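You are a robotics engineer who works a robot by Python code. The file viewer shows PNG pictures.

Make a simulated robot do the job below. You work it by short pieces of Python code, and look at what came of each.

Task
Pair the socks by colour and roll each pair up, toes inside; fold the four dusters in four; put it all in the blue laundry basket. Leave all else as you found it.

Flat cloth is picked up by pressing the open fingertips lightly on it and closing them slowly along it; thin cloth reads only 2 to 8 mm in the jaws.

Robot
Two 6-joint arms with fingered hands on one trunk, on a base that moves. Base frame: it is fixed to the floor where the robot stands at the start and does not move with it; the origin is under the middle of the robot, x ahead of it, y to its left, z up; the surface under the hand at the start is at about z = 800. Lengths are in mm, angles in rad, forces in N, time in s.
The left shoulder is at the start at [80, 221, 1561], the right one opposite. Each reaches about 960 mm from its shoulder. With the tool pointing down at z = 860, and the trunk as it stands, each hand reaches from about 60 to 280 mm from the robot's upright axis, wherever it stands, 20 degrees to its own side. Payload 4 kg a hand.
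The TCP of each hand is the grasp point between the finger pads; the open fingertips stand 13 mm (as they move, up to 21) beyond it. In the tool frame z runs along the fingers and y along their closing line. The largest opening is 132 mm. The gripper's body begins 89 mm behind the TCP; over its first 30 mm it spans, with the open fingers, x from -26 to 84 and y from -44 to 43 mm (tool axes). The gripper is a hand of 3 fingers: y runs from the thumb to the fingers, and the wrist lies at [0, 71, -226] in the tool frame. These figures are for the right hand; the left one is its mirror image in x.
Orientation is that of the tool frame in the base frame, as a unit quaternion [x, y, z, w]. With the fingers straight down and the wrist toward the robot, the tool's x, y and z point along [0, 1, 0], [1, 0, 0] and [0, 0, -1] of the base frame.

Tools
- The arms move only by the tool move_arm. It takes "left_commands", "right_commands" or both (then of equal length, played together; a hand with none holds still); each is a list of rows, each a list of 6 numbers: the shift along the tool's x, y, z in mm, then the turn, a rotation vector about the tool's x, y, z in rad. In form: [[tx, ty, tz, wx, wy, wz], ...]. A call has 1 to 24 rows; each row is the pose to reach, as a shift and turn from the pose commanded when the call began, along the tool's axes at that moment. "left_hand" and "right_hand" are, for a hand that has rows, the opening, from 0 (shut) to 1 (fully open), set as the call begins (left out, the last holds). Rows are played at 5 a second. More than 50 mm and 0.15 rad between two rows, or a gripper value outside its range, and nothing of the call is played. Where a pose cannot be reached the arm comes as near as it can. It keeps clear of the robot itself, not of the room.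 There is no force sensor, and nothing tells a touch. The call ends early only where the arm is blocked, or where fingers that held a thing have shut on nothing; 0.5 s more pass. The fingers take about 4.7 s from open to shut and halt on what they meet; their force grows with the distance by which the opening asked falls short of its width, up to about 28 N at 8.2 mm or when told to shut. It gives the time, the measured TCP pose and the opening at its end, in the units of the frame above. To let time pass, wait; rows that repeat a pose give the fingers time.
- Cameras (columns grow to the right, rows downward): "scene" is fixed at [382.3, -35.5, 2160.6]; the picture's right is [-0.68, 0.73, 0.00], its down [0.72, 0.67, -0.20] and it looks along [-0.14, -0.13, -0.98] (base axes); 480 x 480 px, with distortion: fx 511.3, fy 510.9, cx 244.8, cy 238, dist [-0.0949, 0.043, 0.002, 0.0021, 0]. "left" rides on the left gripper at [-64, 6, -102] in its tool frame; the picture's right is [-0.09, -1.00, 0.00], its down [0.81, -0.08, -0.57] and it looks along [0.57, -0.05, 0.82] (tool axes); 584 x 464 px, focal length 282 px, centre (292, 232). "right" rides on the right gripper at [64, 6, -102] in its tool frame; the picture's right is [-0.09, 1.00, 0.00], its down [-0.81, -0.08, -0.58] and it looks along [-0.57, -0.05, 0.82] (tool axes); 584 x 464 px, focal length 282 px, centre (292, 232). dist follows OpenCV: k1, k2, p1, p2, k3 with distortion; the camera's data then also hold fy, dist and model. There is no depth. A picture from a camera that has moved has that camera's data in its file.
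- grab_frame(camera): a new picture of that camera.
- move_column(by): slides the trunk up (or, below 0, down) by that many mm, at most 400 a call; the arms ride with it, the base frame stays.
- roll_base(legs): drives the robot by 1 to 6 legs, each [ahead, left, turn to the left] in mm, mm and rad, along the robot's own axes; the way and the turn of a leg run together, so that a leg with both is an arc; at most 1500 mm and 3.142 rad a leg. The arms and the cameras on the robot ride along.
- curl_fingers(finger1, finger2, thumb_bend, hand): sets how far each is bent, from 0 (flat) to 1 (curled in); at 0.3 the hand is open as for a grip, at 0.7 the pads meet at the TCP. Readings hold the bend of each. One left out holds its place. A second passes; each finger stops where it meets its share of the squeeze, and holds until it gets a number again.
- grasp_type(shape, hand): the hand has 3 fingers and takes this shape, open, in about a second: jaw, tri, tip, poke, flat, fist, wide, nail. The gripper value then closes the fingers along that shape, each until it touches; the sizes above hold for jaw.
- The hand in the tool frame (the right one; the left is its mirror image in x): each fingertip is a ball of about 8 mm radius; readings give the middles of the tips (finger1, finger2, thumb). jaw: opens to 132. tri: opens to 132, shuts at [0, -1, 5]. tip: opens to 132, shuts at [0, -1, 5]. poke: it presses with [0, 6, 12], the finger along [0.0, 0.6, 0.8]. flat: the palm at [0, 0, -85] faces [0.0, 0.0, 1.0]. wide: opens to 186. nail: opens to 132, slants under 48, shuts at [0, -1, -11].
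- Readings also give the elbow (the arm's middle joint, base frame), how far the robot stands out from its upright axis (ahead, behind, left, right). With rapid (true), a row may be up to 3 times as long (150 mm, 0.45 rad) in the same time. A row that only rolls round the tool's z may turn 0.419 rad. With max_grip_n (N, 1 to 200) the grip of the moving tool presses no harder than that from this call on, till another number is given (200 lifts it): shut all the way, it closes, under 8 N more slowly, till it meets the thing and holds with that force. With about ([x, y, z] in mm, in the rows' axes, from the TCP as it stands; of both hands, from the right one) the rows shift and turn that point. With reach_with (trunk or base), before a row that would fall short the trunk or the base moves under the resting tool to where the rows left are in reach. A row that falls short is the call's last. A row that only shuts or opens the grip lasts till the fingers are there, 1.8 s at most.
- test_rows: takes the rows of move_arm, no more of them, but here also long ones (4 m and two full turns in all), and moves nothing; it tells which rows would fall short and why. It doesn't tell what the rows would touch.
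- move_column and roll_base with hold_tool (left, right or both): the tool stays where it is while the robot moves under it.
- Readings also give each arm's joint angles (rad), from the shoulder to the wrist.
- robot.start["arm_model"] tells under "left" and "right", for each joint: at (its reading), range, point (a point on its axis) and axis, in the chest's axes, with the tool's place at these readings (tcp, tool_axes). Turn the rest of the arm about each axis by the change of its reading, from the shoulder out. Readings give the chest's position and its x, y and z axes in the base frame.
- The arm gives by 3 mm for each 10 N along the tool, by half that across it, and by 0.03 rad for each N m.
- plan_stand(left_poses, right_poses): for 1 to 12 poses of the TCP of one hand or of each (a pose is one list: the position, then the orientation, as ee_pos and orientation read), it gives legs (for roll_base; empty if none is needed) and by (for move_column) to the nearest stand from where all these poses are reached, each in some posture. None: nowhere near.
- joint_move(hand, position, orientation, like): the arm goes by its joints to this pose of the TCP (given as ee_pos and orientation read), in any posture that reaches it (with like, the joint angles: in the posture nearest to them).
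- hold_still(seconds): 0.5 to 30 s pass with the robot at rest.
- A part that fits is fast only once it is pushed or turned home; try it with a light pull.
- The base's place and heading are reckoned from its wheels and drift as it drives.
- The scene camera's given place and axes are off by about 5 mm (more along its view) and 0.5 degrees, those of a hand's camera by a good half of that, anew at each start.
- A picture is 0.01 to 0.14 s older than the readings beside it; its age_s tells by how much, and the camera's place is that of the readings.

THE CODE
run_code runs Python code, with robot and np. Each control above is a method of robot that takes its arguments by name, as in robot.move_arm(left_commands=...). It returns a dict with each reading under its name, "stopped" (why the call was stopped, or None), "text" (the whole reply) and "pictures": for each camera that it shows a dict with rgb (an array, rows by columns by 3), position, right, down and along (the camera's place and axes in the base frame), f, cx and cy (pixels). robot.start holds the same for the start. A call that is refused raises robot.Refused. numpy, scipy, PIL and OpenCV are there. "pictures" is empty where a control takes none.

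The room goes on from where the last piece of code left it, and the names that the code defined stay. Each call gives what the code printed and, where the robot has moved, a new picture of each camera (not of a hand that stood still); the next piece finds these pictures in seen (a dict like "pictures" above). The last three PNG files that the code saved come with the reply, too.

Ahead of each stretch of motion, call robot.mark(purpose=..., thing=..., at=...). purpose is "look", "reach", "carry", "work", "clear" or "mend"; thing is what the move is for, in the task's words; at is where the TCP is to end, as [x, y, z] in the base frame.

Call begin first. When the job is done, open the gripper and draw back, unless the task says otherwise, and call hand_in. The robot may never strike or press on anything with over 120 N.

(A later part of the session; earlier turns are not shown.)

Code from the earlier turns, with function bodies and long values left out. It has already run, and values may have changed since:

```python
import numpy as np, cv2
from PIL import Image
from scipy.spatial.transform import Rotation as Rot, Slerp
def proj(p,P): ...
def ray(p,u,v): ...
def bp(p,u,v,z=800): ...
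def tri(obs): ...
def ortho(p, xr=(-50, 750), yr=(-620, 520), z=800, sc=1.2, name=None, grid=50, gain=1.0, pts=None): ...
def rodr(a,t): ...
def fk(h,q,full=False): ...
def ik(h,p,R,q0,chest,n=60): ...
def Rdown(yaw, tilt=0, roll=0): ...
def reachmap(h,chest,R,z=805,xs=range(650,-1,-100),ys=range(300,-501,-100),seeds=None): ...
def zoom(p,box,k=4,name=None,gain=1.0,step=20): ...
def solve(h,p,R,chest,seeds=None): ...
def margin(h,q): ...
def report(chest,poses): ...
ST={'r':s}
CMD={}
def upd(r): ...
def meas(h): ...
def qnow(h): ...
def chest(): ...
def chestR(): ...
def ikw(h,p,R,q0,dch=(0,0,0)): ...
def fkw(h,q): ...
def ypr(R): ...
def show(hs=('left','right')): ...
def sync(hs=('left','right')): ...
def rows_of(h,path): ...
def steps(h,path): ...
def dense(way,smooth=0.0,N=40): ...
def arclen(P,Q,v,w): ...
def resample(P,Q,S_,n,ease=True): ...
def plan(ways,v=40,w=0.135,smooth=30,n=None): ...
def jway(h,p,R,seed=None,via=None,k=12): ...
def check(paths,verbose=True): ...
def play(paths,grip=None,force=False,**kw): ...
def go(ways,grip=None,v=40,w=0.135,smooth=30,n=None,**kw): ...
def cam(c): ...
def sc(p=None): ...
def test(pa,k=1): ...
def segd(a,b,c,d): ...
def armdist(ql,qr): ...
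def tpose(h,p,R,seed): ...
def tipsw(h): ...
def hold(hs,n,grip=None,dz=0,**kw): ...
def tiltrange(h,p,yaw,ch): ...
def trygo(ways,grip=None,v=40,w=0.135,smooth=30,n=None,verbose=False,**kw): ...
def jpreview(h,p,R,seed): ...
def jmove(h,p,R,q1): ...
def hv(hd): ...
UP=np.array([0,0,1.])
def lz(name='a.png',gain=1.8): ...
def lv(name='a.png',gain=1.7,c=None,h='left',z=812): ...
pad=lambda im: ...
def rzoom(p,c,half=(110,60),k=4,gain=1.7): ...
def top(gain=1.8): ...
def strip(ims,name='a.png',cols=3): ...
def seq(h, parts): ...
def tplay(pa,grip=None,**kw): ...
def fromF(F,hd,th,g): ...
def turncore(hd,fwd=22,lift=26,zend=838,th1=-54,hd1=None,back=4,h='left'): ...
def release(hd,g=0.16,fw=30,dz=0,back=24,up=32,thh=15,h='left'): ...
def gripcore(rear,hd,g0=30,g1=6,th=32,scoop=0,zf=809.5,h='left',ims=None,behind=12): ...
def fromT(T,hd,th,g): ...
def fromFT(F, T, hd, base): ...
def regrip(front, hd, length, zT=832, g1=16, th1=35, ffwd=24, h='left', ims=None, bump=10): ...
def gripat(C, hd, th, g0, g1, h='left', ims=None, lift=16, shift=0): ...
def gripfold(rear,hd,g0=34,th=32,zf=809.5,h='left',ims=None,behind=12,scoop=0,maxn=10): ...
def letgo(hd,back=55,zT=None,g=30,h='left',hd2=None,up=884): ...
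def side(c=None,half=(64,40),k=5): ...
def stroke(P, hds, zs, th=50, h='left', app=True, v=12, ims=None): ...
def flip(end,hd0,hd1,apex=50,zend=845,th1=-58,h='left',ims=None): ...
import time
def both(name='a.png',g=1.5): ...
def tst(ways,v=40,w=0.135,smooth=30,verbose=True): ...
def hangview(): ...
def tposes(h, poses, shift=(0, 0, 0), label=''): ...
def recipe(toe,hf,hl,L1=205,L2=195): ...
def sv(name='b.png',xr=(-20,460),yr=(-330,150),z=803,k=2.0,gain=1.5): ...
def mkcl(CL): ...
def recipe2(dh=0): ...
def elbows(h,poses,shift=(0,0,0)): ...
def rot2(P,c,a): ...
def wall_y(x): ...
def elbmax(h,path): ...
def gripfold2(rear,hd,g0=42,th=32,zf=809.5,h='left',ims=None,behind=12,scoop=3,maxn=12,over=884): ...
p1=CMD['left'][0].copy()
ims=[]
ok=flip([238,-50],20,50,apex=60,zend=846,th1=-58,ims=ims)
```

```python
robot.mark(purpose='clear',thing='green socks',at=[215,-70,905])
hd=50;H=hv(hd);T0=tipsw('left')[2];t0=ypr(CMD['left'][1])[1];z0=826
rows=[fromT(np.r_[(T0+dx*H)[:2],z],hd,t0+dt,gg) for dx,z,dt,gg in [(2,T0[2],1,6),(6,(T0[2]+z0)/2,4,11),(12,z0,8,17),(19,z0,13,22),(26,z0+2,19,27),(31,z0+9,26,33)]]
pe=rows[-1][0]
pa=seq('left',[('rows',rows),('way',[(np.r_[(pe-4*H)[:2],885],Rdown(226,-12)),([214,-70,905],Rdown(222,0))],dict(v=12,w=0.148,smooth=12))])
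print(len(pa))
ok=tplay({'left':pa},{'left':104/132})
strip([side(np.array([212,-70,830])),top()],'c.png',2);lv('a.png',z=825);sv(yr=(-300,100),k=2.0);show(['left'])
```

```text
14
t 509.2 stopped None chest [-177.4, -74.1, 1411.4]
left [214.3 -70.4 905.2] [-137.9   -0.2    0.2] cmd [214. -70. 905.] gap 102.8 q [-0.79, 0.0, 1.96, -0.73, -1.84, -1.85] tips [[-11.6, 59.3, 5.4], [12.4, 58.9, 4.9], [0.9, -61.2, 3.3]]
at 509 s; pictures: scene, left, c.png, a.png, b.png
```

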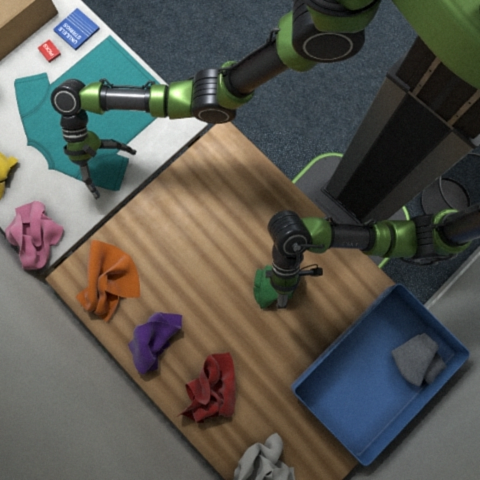

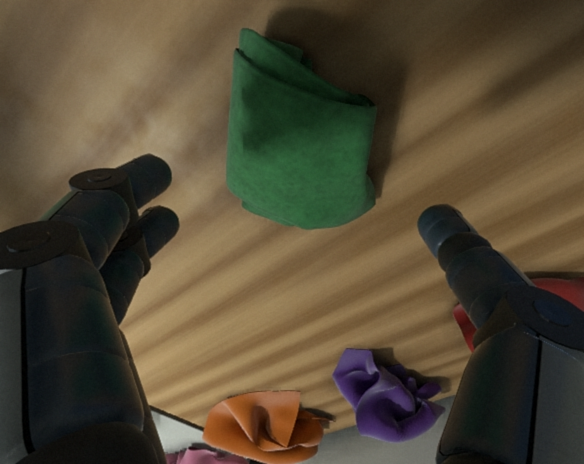

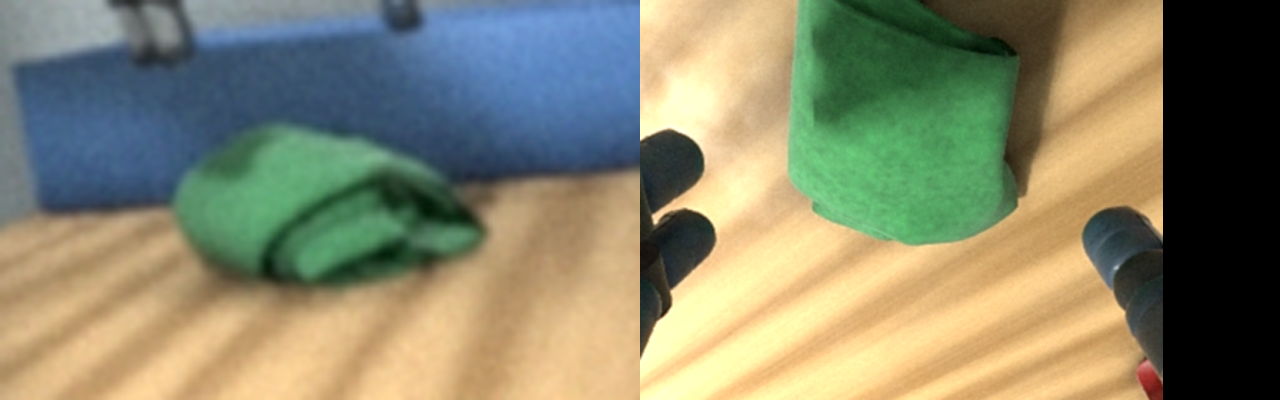

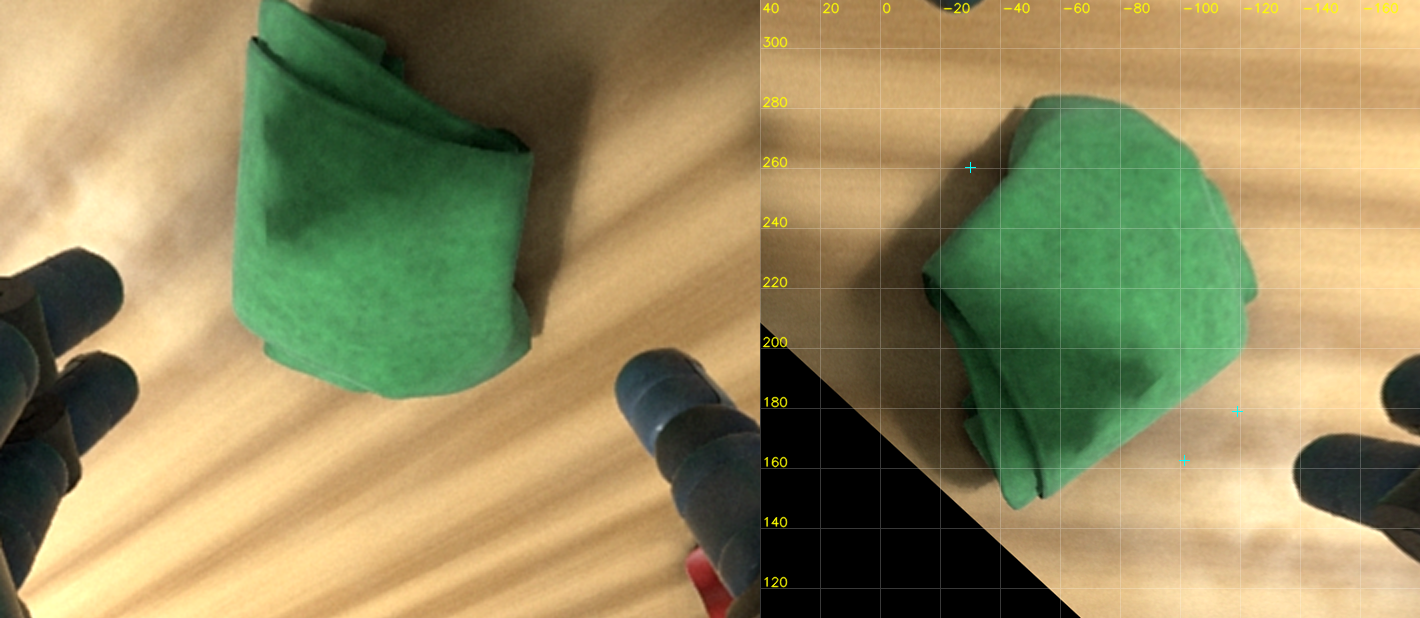

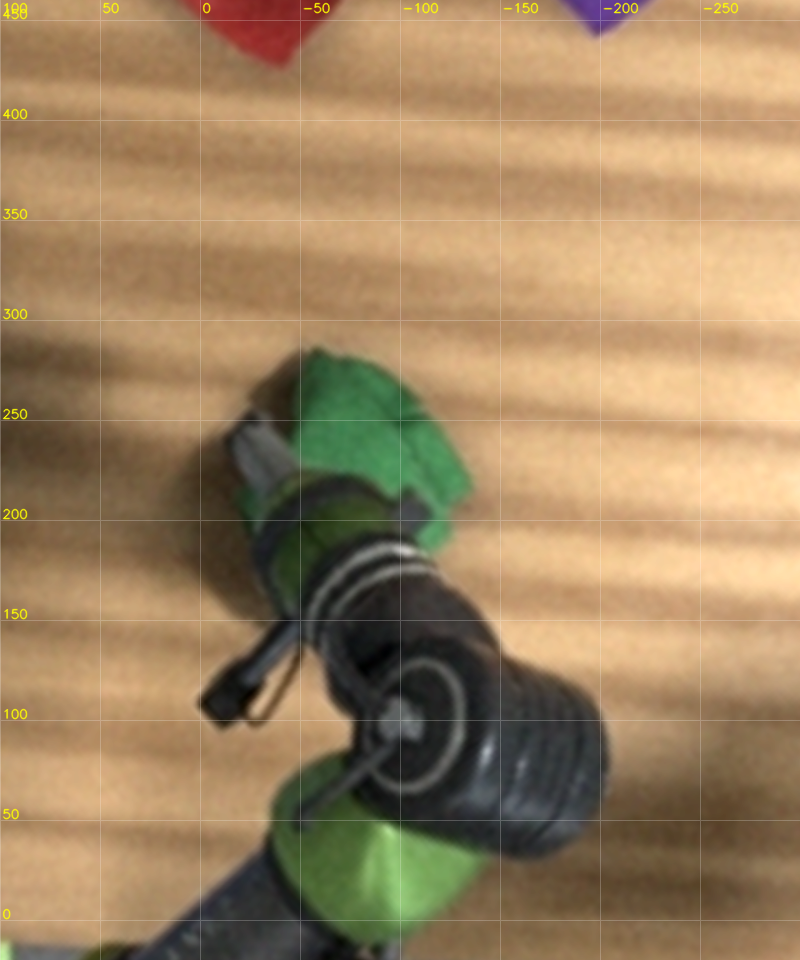

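```python
Rg=Rdown(220,0)
for yw,x,t in ((267,112,0),(262,115,0),(267,112,-8),(275,112,0)):
    W=[([216,-72,816],Rg),([216,-72,900],Rg),([200,0,965],Rdown(235,0)),([x+10,200,965],Rdown(yw,t)),([x,226,930],Rdown(yw,t)),([x,226,822],Rdown(yw,t))]
    pa=plan({'left':W},35,0.14,25);print(yw,x,t,elbmax('left',pa['left']));tst({'left':W},35,0.14,25)
ortho(sc(),xr=(-20,420),yr=(100,440),z=830,sc=2.4,name='a.png',gain=1.6)
```

```text
267 112 0 (177, array([-160.,  170., 1040.]))
left n 19 err 24.9@9 margin 0.00 dq 0.13 step 34 0.094 zmin 822 wrist xmax 162 ymax 155 zmin 1048 qend [0.03, -0.47, 2.11, -0.7, -1.58, -1.68]
    ['left hand would fall short: row 8, 9, 10, 11, 12, 13 (row 8: joint 5 at its end (1 is at the shoulder); short by 12.0 mm and 0.035 rad; another posture of the arm reaches the last pose; with reach_wit']
262 115 0 (177, array([-162.,  171., 1040.]))
left n 19 err 17.3@9 margin 0.00 dq 0.13 step 34 0.093 zmin 822 wrist xmax 162 ymax 156 zmin 1048 qend [0.04, -0.48, 2.12, -0.69, -1.51, -1.75]
    ['left hand would fall short: row 8, 9, 10, 11, 12 (row 8: joint 5 at its end (1 is at the shoulder); short by 12.0 mm and 0.035 rad; another posture of the arm reaches the last pose; with reach_with th']
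267 112 -8 (164, array([-218.,  127., 1054.]))
left n 19 err 22.2@9 margin 0.00 dq 0.16 step 34 0.094 zmin 822 wrist xmax 162 ymax 187 zmin 1055 qend [0.18, -0.45, 2.13, -0.54, -1.54, -1.82]
    ['left hand would fall short: row 8, 9, 10, 11, 12, 13 (row 8: joint 5 at its end (1 is at the shoulder); short by 12.0 mm and 0.035 rad; another posture of the arm reaches the last pose; with reach_wit']
275 112 0 (180, array([-152.,  168., 1039.]))
left n 19 err 42.4@11 margin 0.00 dq 0.13 step 34 0.113 zmin 822 wrist xmax 162 ymax 155 zmin 1048 qend [0.03, -0.44, 2.1, -0.7, -1.67, -1.58]
    ['left hand would fall short: row 8, 9, 10, 11, 12, 13, 14 (row 8: joint 5 at its end (1 is at the shoulder); short by 12.0 mm and 0.035 rad; another posture of the arm reaches the last pose; with reach']
at 509 s; pictures: scene, a.png
```

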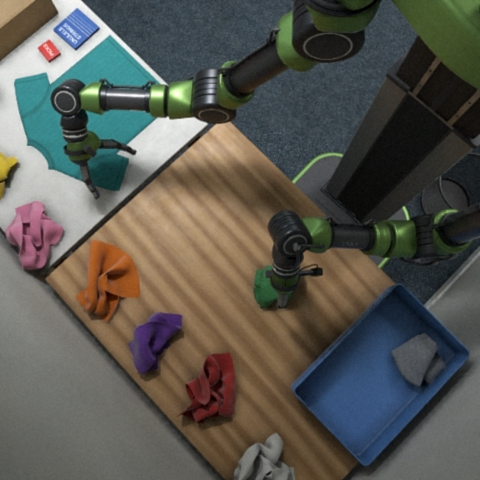

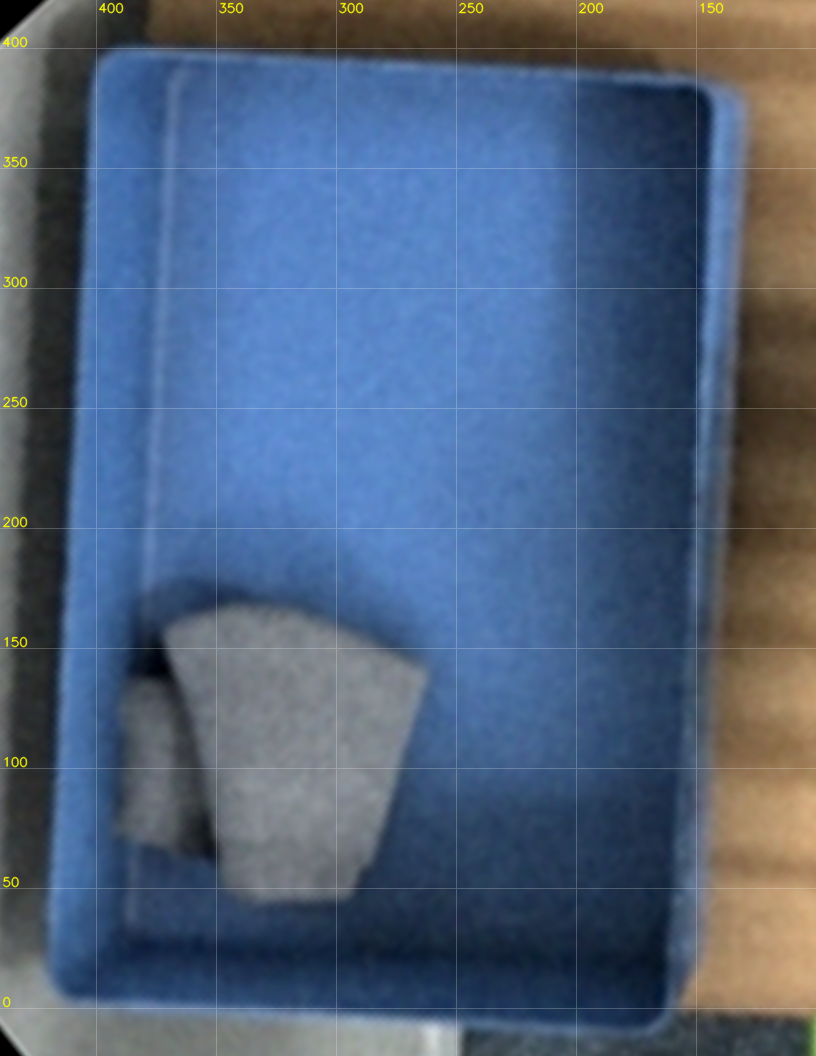

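```python
print(Rdown(267,0,10)[:,2],Rdown(235,10,0)[:,2])
for r1,t1 in ((10,6),(14,8)):
    W=[([216,-72,816],Rg),([216,-72,890],Rg),([205,10,950],Rdown(232,t1,r1*0.7)),([135,190,952],Rdown(260,t1,r1)),([116,224,930],Rdown(265,2,r1*0.7)),([112,224,880],Rdown(265,0,2)),([112,224,822],Rdown(265,0))]
    pa=plan({'left':W},35,0.14,25);print(elbmax('left',pa['left']));tst({'left':W},35,0.14,25)
```

```text
[ 0.1734102  -0.00908804 -0.98480775] [ 0.0996005   0.14224426 -0.98480775]
(152, array([-191.,  196., 1049.]))
left n 18 err 0.0@13 margin 0.10 dq 0.18 step 35 0.095 zmin 822 wrist xmax 162 ymax 154 zmin 1048 qend [0.03, -0.47, 2.12, -0.69, -1.56, -1.7]
    ['every row is in reach']
(141, array([-203.,  208., 1054.]))
left n 18 err 0.0@13 margin 0.09 dq 0.22 step 35 0.116 zmin 822 wrist xmax 162 ymax 154 zmin 1048 qend [0.03, -0.47, 2.12, -0.69, -1.56, -1.7]
    ['every row is in reach']
at 509 s; pictures: scene
```

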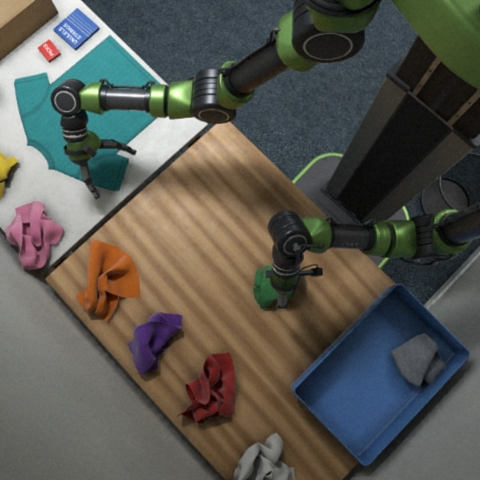

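```python
robot.mark(purpose='reach',thing='green sock roll',at=[216,-71,816])
ims=[]
ok=trygo({'left':[([216,-71,816],Rg)]},v=24);ims.append(top())
robot.mark(purpose='carry',thing='green sock roll',at=[112,224,822])
ok=ok and tplay({'left':[([216,-71,816+0.15*i],Rg) for i in range(13)]},{'left':28/132});ims.append(top());show(['left'])
ok=ok and trygo({'left':[([216,-71,895],Rg)]},v=25)
ims+=[side(),top()]
strip(ims,'c.png',2)
```

```text
t 514.8 stopped None chest [-177.3, -74.1, 1411.4]
left [215.5 -71.3 818.1] [-140.1   -0.2    0.2] cmd [216.  -71.  817.8] gap 22.0 q [-0.79, -0.04, 1.74, -0.7, -1.62, -1.72] tips [[-11.4, 20.0, 6.5], [12.0, 19.0, 5.7], [-0.1, -18.5, 4.9]]
at 517 s; pictures: scene, left, c.png
```

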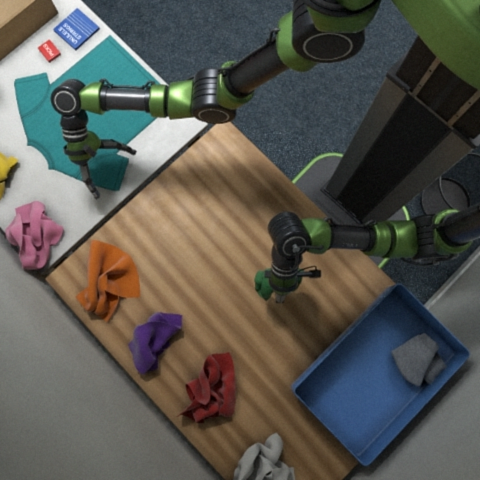

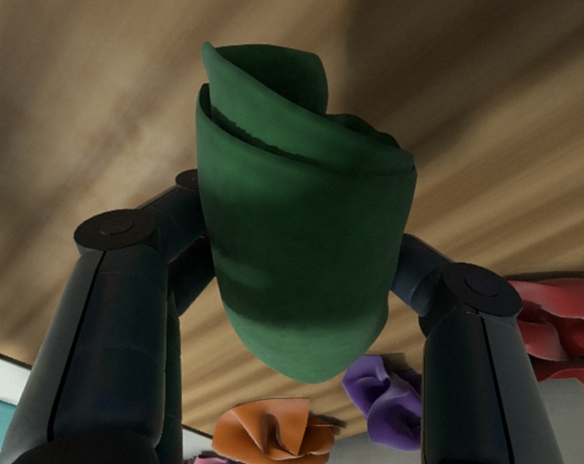

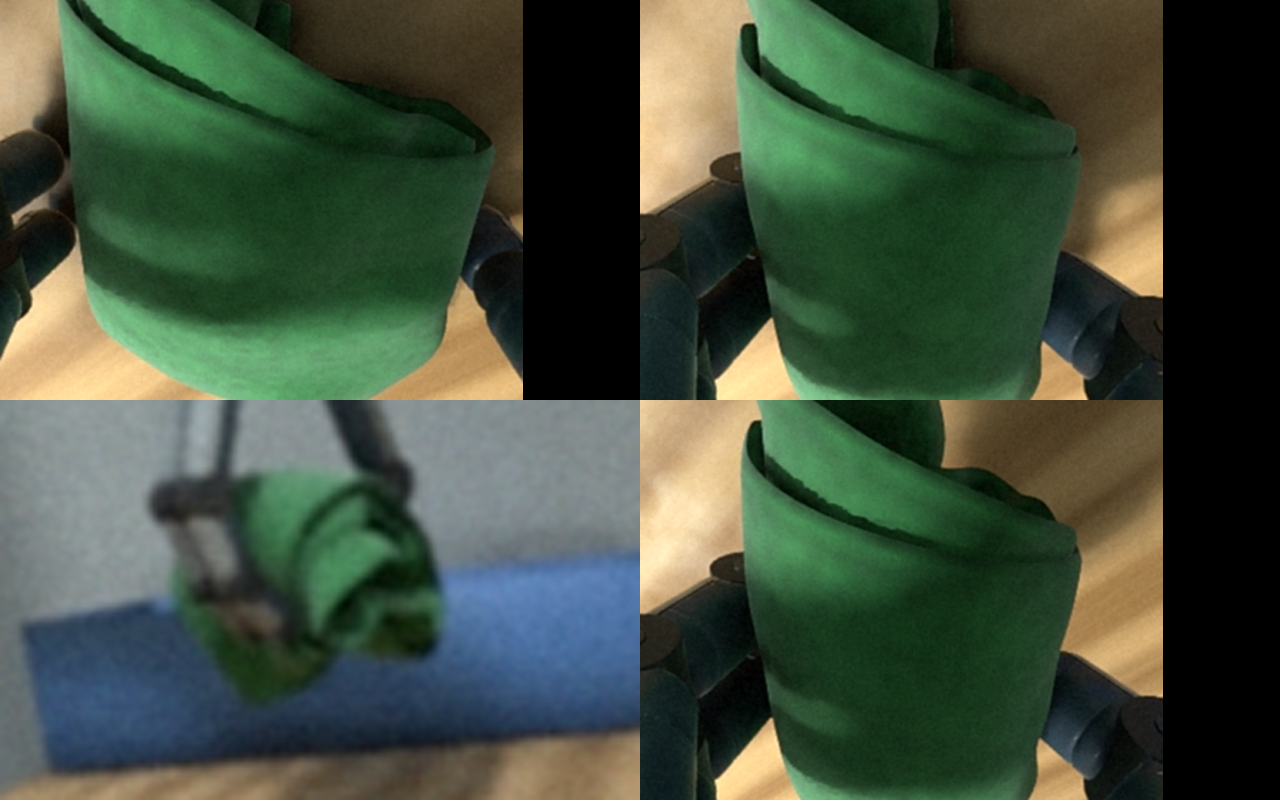

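```python
robot.mark(purpose='carry',thing='green sock roll',at=[108,220,822])
W=[([212,-50,935],Rdown(224,3,3)),([200,20,962],Rdown(234,7,8)),([135,190,962],Rdown(260,7,12)),([114,234,935],Rdown(265,2,8)),([108,236,880],Rdown(265,0,2)),([108,234,848],Rdown(265,0))]
ok=trygo({'left':W},v=32,w=0.14,smooth=25,verbose=True)
ok=ok and trygo({'left':[([108,226,830],Rdown(265,0)),([108,219,822],Rdown(265,0))]},v=12,smooth=8)
show(['left'])
ortho(sc(),xr=(-20,420),yr=(100,440),z=830,sc=2.0,name='a.png',gain=1.6)
```

```text
left n 15 err 0.3@14 margin 0.07 dq 0.18 step 31 0.084 zmin 848 wrist xmax 155 ymax 165 zmin 1074 qend [0.08, -0.49, 2.2, -0.69, -1.58, -1.79]
t 522.0 stopped None chest [-178.1, -73.4, 1411.4]
left [108.3 218.9 822.2] [-95.    0.    0.1] cmd [108. 219. 822.] gap 21.8 q [0.01, -0.49, 2.13, -0.69, -1.56, -1.68] tips [[-12.0, 19.9, 5.3], [12.0, 19.0, 5.7], [-0.1, -18.5, 4.9]]
at 522 s; pictures: scene, left, a.png
```

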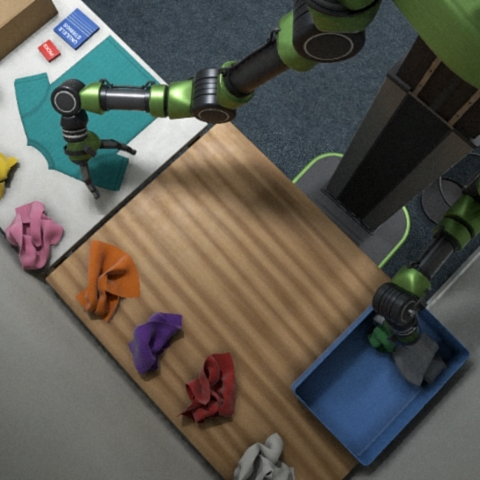

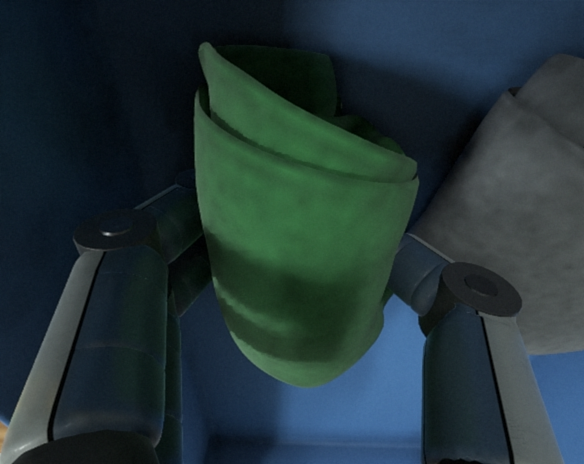

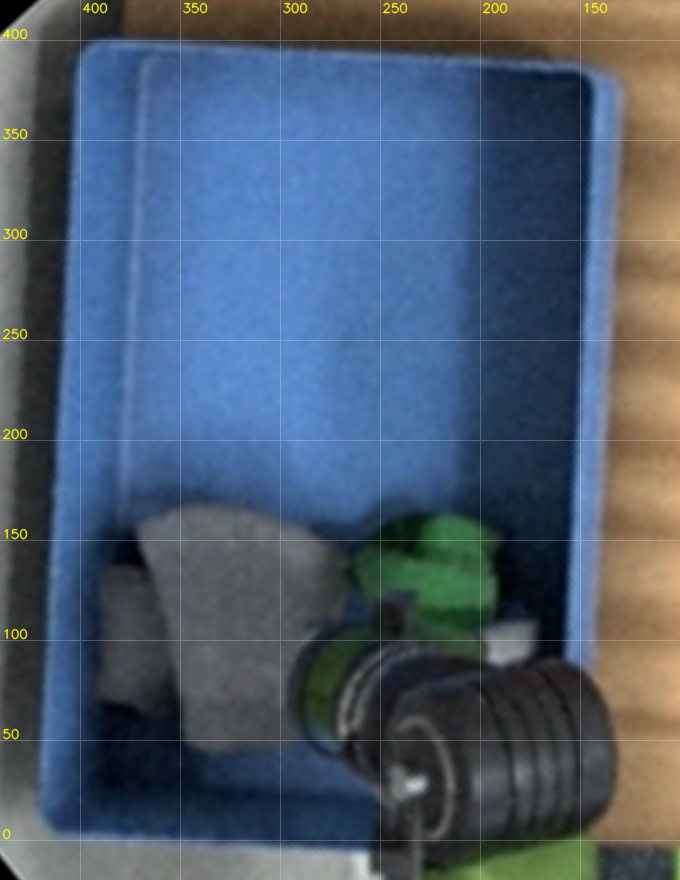

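```python
robot.mark(purpose='clear',thing='green sock roll',at=[116,228,935])
Rb=Rdown(265,0)
rows=[([108,219+13*(i+1)/11,822+4*max(0,i-5)/5],Rb) for i in range(11)]
pa=seq('left',[('rows',rows),('way',[([108,231,870],Rdown(265,0,1)),([120,228,935],Rdown(264,2,9))],dict(v=22,w=0.14,smooth=15))])
ok=tplay({'left':pa},{'left':84/132});show(['left'])
ortho(sc(),xr=(-20,420),yr=(100,440),z=830,sc=2.0,name='a.png',gain=1.6)
Image.fromarray(np.clip(cv2.resize(cam('left')['rgb'],None,fx=2,fy=2)*1.8,0,255).astype(np.uint8)).save('c.png')
```

```text
t 526.2 stopped None chest [-178.0, -73.4, 1411.4]
left [120.2 227.6 934.6] [-96.2   2.2   8.8] cmd [120. 228. 935.] gap 83.2 q [0.03, -0.54, 2.47, -0.71, -1.63, -1.81] tips [[-12.7, 50.0, 5.3], [11.3, 49.5, 4.7], [0.4, -50.7, 4.0]]
at 526 s; pictures: scene, left, a.png, c.png
```

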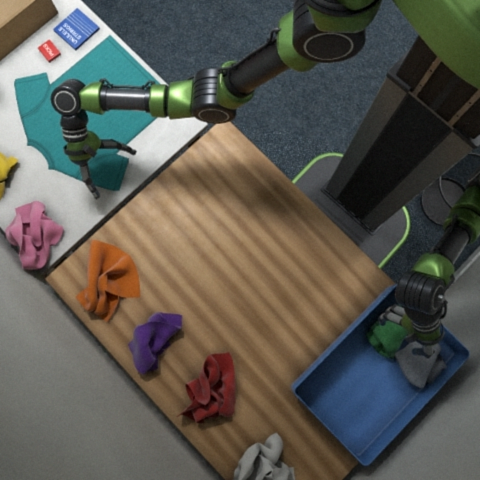

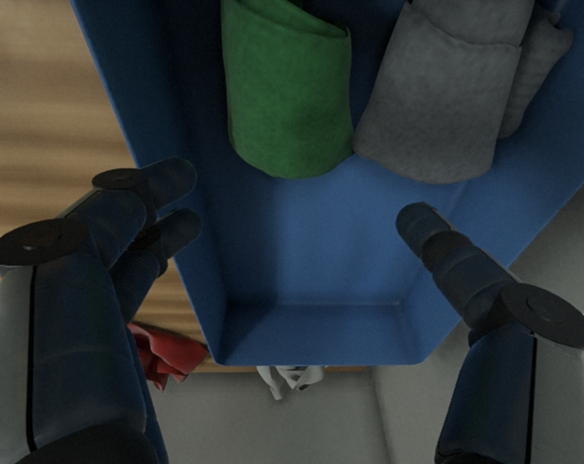

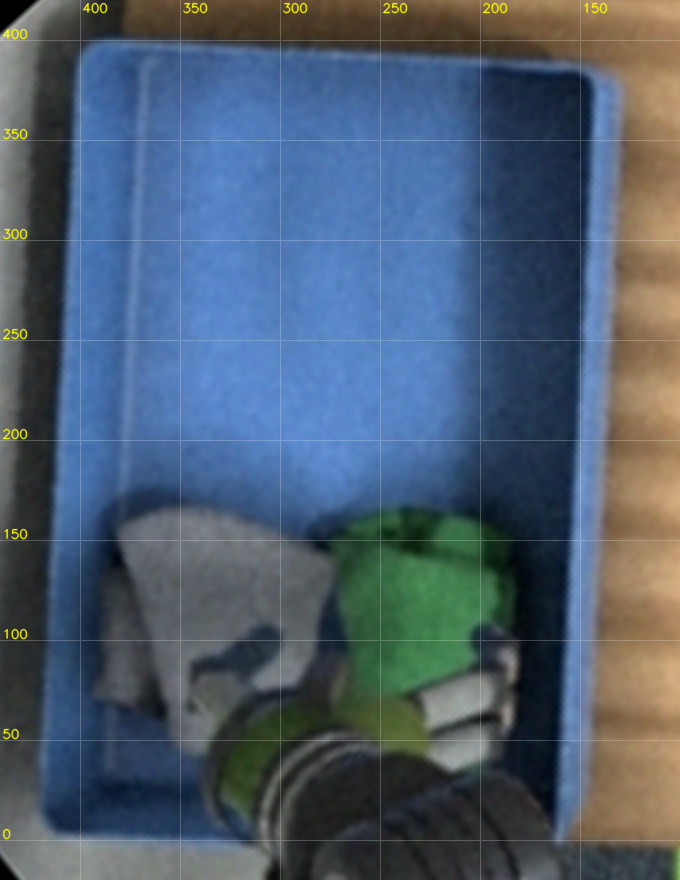

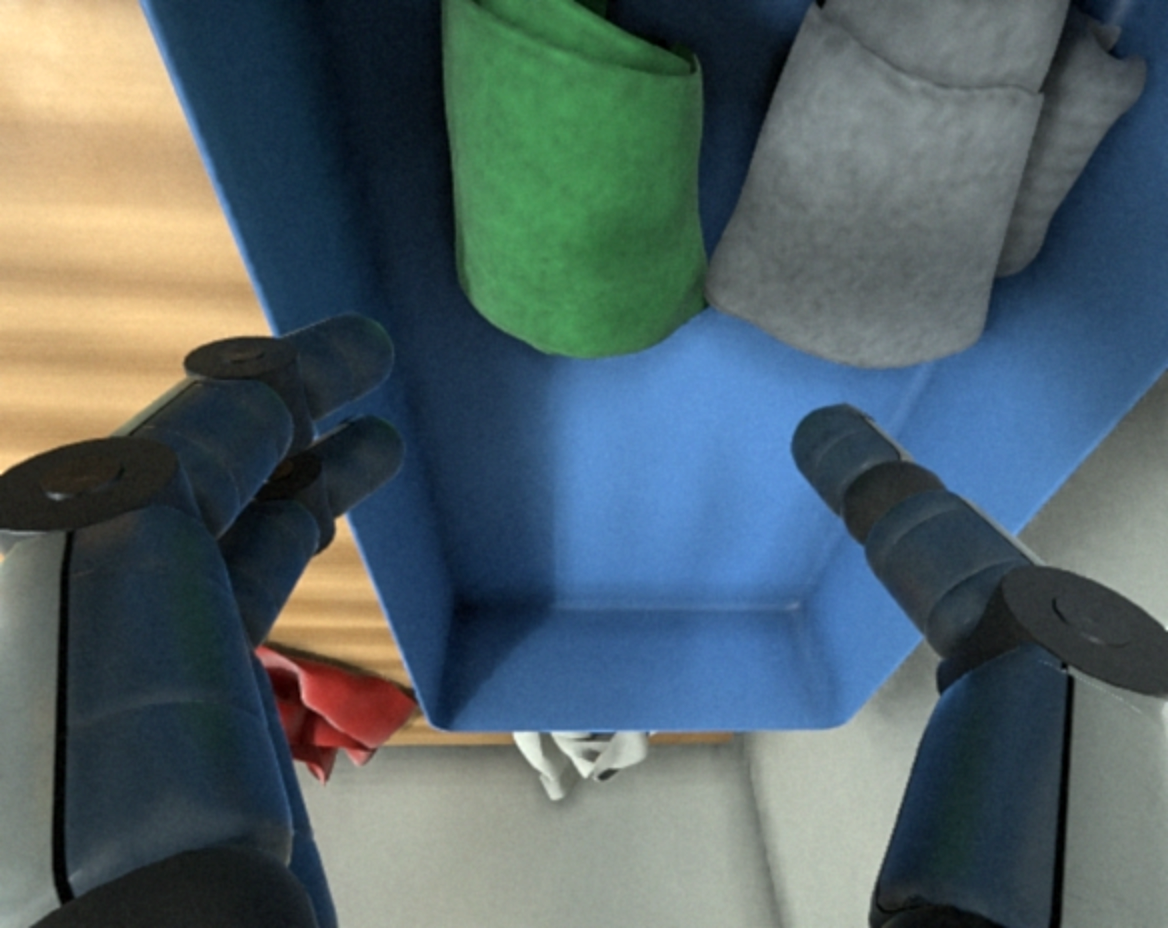

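```python
fr=[cam('scene')['rgb'].astype(float) for _ in range(6)]
ps=sc();ps['rgb']=np.clip(np.mean(fr,0),0,255).astype(np.uint8)
ortho(ps,xr=(400,680),yr=(-560,-120),z=815,sc=3.2,name='a.png',gain=1.6)
ortho(ps,xr=(400,690),yr=(-110,330),z=815,sc=3.2,name='b.png',gain=1.6)
```

```text
at 526 s; pictures: a.png, b.png
```

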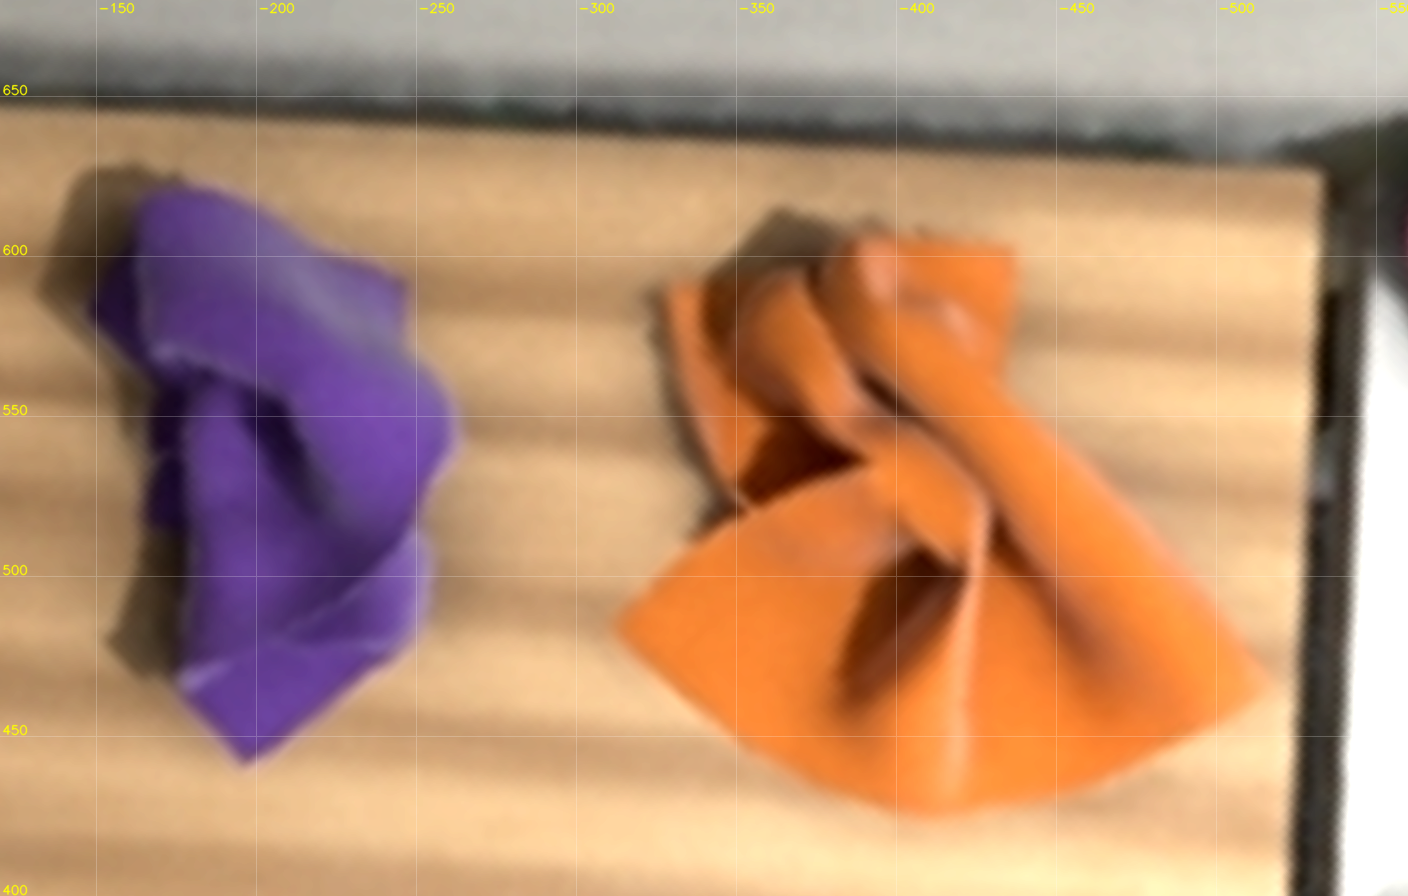

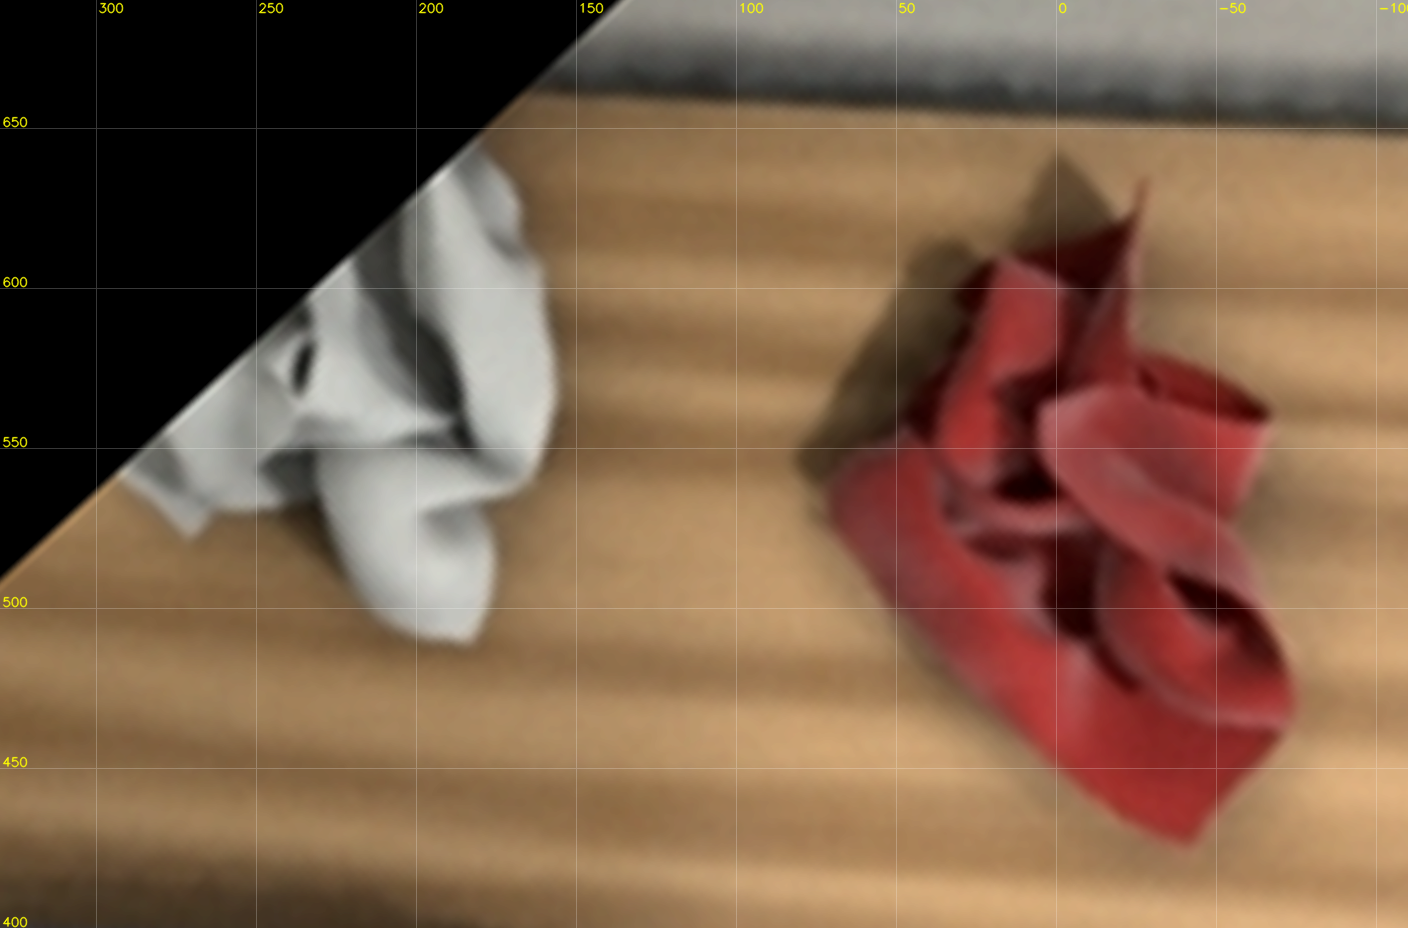

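```python
def sim(h,poses,shift=(0,0,0),q0=None,label=''):
    sh=np.array(shift,float);q=qnow(h) if q0 is None else q0;prev=CMD[h];out=[]
    for (p,R) in [(np.array(p,float)-sh,R) for p,R in poses]:
        mm=9;ee=0
        for f in np.linspace(0.1,1,10):
            Rm=prev[1]@Rot.from_rotvec(Rot.from_matrix(prev[1].T@R).as_rotvec()*f).as_matrix()
            q,e=ikw(h,prev[0]+(p-prev[0])*f,Rm,q);mm=min(mm,margin(h,q));ee=max(ee,e)
        prev=(p,R);pts=fk(h,q,True)[2]@chestR().T+chest()+sh
        print(label,h,np.round(p+sh).astype(int).tolist(),'e%.0f m%.2f'%(ee,mm),'q',np.round(q,2).tolist(),'elb',np.round(pts[2]).astype(int).tolist())
sh=(69,-60,0)
def frame(c,hd): 
    H=hv(hd);Lf=hv(hd+90);c=np.r_[c,0.]
    return lambda a,b,z: c+a*H+b*Lf+UP*z
Fm=frame([290,-245],12)
for h,sg,pick in (('left',1,([485,-335,814],Rdown(155,0))),('right',-1,([478,-492,814],Rdown(205,0)))):
    yw=192
    P=([([300,0,950],Rdown(220,5))] if h=='left' else [])+[pick,(pick[0]+np.array([-40,20,230]),Rdown(ypr(pick[1])[0],30)),(Fm(130,sg*105,1075),Rdown(yw,35)),(Fm(0,sg*105,930),Rdown(yw,25)),(Fm(-110,sg*105,825),Rdown(yw,10)),(Fm(0,sg*105,915),Rdown(yw,-5)),(Fm(110,sg*105,830),Rdown(yw,-25))]
    sim(h,P,sh)
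    tposes(h,P,sh)
```

```text
left [300, 0, 950] e0 m0.12 q [-0.51, -0.14, 2.22, -0.73, -1.7, -2.17] elb [-46, 97, 1035]
 left [485, -335, 814] e0 m0.30 q [-0.71, 0.72, 0.61, -0.29, -0.68, -2.7] elb [177, -92, 1156]
 left [445, -315, 1044] e0 m0.25 q [-0.8, 0.3, 1.8, -0.43, -0.95, -2.75] elb [69, -15, 1064]
 left [395, -115, 1075] e0 m0.30 q [-0.78, 0.04, 2.2, -0.99, -1.31, -2.39] elb [5, 53, 1038]
 left [268, -142, 930] e0 m0.37 q [-1.07, -0.2, 2.08, -1.06, -1.45, -1.98] elb [-49, 121, 1036]
 left [161, -165, 825] e0 m0.44 q [-1.27, -0.24, 1.91, -0.87, -1.57, -1.71] elb [-48, 141, 1038]
 left [268, -142, 915] e0 m0.38 q [-0.77, -0.04, 2.05, -0.5, -1.63, -2.29] elb [-16, 74, 1035]
 left [376, -119, 830] e0 m0.39 q [-0.43, 0.28, 1.41, -0.16, -1.48, -2.5] elb [94, 31, 1061]
 0/0.31 0/0.30 0/0.25 0/0.37 0/0.49 0/0.44 0/0.38 0/0.50 ['every row is in reach']
 right [478, -492, 814] e0 m0.46 q [0.36, 0.27, 1.36, 0.53, -1.15, 2.24] elb [93, -400, 1060]
 right [438, -472, 1044] e0 m0.47 q [0.55, 0.07, 2.1, 0.94, -1.34, 2.36] elb [22, -387, 1041]
 right [439, -321, 1075] e0 m0.08 q [0.02, -0.1, 2.35, 0.28, -0.96, 2.92] elb [-35, -352, 1035]
 right [312, -348, 930] e0 m0.10 q [0.15, -0.51, 2.3, 0.49, -0.75, 2.61] elb [-182, -330, 1066]
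 right [204, -371, 825] e0 m0.27 q [0.3, -0.67, 2.18, 0.56, -0.79, 2.38] elb [-226, -293, 1093]
 right [312, -348, 915] e0 m0.07 q [0.02, -0.18, 2.19, 0.13, -1.41, 2.93] elb [-64, -352, 1036]
 right [419, -325, 830] e0 m0.00 q [-0.07, 0.28, 1.4, 0.04, -1.43, 3.0] elb [107, -342, 1062]
 0/0.76 0/0.47 0/0.08 0/0.26 0/0.39 0/0.07 0/0.00 ["right hand would fall short: row 5 (row 5: the arm would meet the robot's body; short by 78.0 mm and 0.14 rad; another posture of the arm reaches the last pose; with reach_with the robot looks for a place from which the rows are i"]
at 526 s; pictures: scene
```

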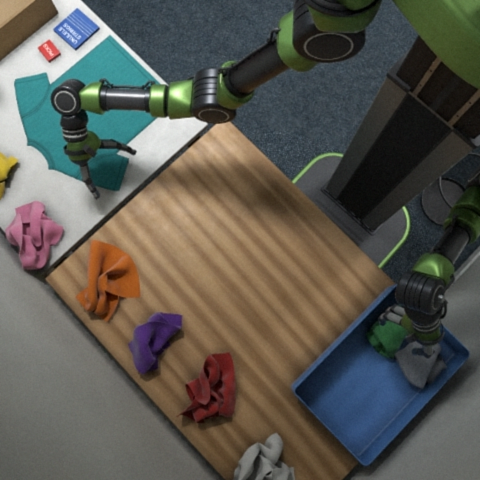

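```python
def base(): return np.array(ST['r']['robot x, y, heading'][:2]) if 'robot x, y, heading' in ST['r'] else chest()[:2]
def evalp(h,poses,b,dz=0,q0=None):
    # min margin over poses, for base position b; includes body clearance of the elbow
    sh=np.r_[np.array(b,float)-chest()[:2],dz];q=qnow(h) if q0 is None else q0;m=9;prev=None
    for (p,R) in poses:
        pp=np.array(p,float)-sh
        q,e=ikw(h,pp,R,q)
        if e>1: q,e=ikw(h,pp,R,q)
        if e>1: return -1
        el=fk(h,q,True)[2][2]
        body=max((abs(el[1])-195)/150,(el[0]-10)/150)
        wr=fk(h,q,True)[2];st=(712-np.linalg.norm(wr[4]-wr[1]))/150
        m=min(m,margin(h,q),body+0.1,st+0.1)
    return m
SEEDL=np.array([-0.7,0,1.9,-0.7,-1.4,-2.1]);SEEDR=np.array([0.3,0,1.9,0.6,-1.3,2.3])
res=[]
t0=time.time()
for b in ((-110,-130),(-150,-130),(-110,-90),(-150,-90),(-110,-170),(-150,-170),(-190,-130)):
  for cy in (-220,-260,-300):
    for hd in (15,25,35,45):
        Fm=frame([280,cy],hd);m=[]
        for h,sg,sd in (('left',1,SEEDL),('right',-1,SEEDR)):
            yw=180+hd
            P=[(Fm(130,sg*105,1075),Rdown(yw,35)),(Fm(0,sg*105,930),Rdown(yw,15)),(Fm(-110,sg*105,815),Rdown(yw,0)),(Fm(0,sg*105,915),Rdown(yw,-10)),(Fm(110,sg*105,825),Rdown(yw,-25))]
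            m.append(evalp(h,P,b,q0=sd))
        res.append((round(min(m),2),np.round(m,2).tolist(),b,cy,hd))
print(time.time()-t0)
for r_ in sorted(res,key=lambda r:-r[0])[:22]: print(r_)
```

```text
1.4321162700653076
(np.float64(0.27), [0.27, 0.28], (-190, -130), -300, 25)
(np.float64(0.21), [0.21, 0.23], (-150, -90), -300, 25)
(np.float64(0.2), [0.2, 0.28], (-190, -130), -220, 35)
(np.float64(0.18), [0.19, 0.18], (-150, -170), -220, 35)
(np.float64(0.18), [0.28, 0.18], (-190, -130), -260, 25)
(np.float64(0.18), [0.18, 0.34], (-190, -130), -260, 35)
(np.float64(0.17), [0.17, 0.36], (-190, -130), -300, 35)
(np.float64(0.16), [0.16, 0.16], (-150, -130), -220, 35)
(np.float64(0.16), [0.16, 0.16], (-150, -170), -260, 35)
(np.float64(0.15), [0.15, 0.15], (-110, -170), -220, 35)
(np.float64(0.15), [0.3, 0.15], (-190, -130), -220, 25)
(np.float64(0.13), [0.26, 0.13], (-150, -130), -220, 25)
(np.float64(0.13), [0.13, 0.18], (-150, -130), -260, 35)
(np.float64(0.13), [0.13, 0.18], (-150, -90), -220, 35)
(np.float64(0.13), [0.26, 0.13], (-150, -170), -260, 25)
(np.float64(0.13), [0.13, 0.18], (-150, -170), -300, 35)
(np.float64(0.12), [0.12, 0.29], (-150, -130), -300, 35)
(np.float64(0.12), [0.12, 0.29], (-150, -90), -260, 35)
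(np.float64(0.1), [0.1, 0.38], (-150, -90), -300, 35)
(np.float64(0.09), [0.09, 0.27], (-190, -130), -220, 45)
(np.float64(0.09), [0.37, 0.09], (-190, -130), -260, 15)
(np.float64(0.08), [0.22, 0.08], (-150, -130), -300, 25)
at 526 s; pictures: none, as the robot has not moved
```

```python
robot.mark(purpose='reach',thing='orange duster',at=[462,-500,880])
WL=[([170,150,965],Rdown(250,6,8)),([210,-20,965],Rdown(215,8,4)),([200,-130,930],Rdown(185,6))]
WR=[([370,-555,905],Rdown(196,0,-16)),([458,-502,882],Rdown(208,0))]
pa=plan({'left':WL,'right':WR},30,0.12,30,n=17);print(elbmax('left',pa['left']));check(pa)
ok=tplay(pa,{'left':34/132,'right':34/132});show(['left','right'])
lv('a.png',h='right',z=803,gain=1.5)
Image.fromarray(np.clip(cv2.resize(cam('right')['rgb'],None,fx=2,fy=2)*1.4,0,255).astype(np.uint8)).save('c.png')
```

```text
(162, array([-169.,  186., 1043.]))
left n 17 err 0.1@16 margin 0.10 dq 0.11 step 25 0.100 zmin 930 wrist xmax 117 ymax 141 zmin 1147 qend [-0.94, -0.02, 2.03, -0.67, -1.53, -2.25]
right n 17 err 0.3@3 margin 0.43 dq 0.04 step 12 0.044 zmin 870 wrist xmax 396 ymax -535 zmin 1067 qend [0.45, 0.49, 1.21, 0.57, -1.3, 2.16]
t 531.0 stopped None chest [-176.9, -73.5, 1411.4]
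left [ 200.2 -129.6  929.7] [-1.749e+02  5.800e+00  1.000e-01] cmd [ 200. -130.  930.] gap 33.5 q [-0.95, -0.04, 2.05, -0.67, -1.54, -2.25] tips [[-11.6, 24.7, 5.1], [11.4, 25.6, 5.1], [0.0, -25.4, 3.6]]
right [ 457.7 -501.3  882.7] [-151.8    0.     0. ] cmd [ 458. -502.  882.] gap 33.2 q [0.45, 0.48, 1.25, 0.57, -1.31, 2.16] tips [[12.1, 24.9, 4.7], [-12.1, 25.0, 4.9], [0.5, -26.2, 3.3]]
at 531 s; pictures: scene, right, left, a.png, c.png
```

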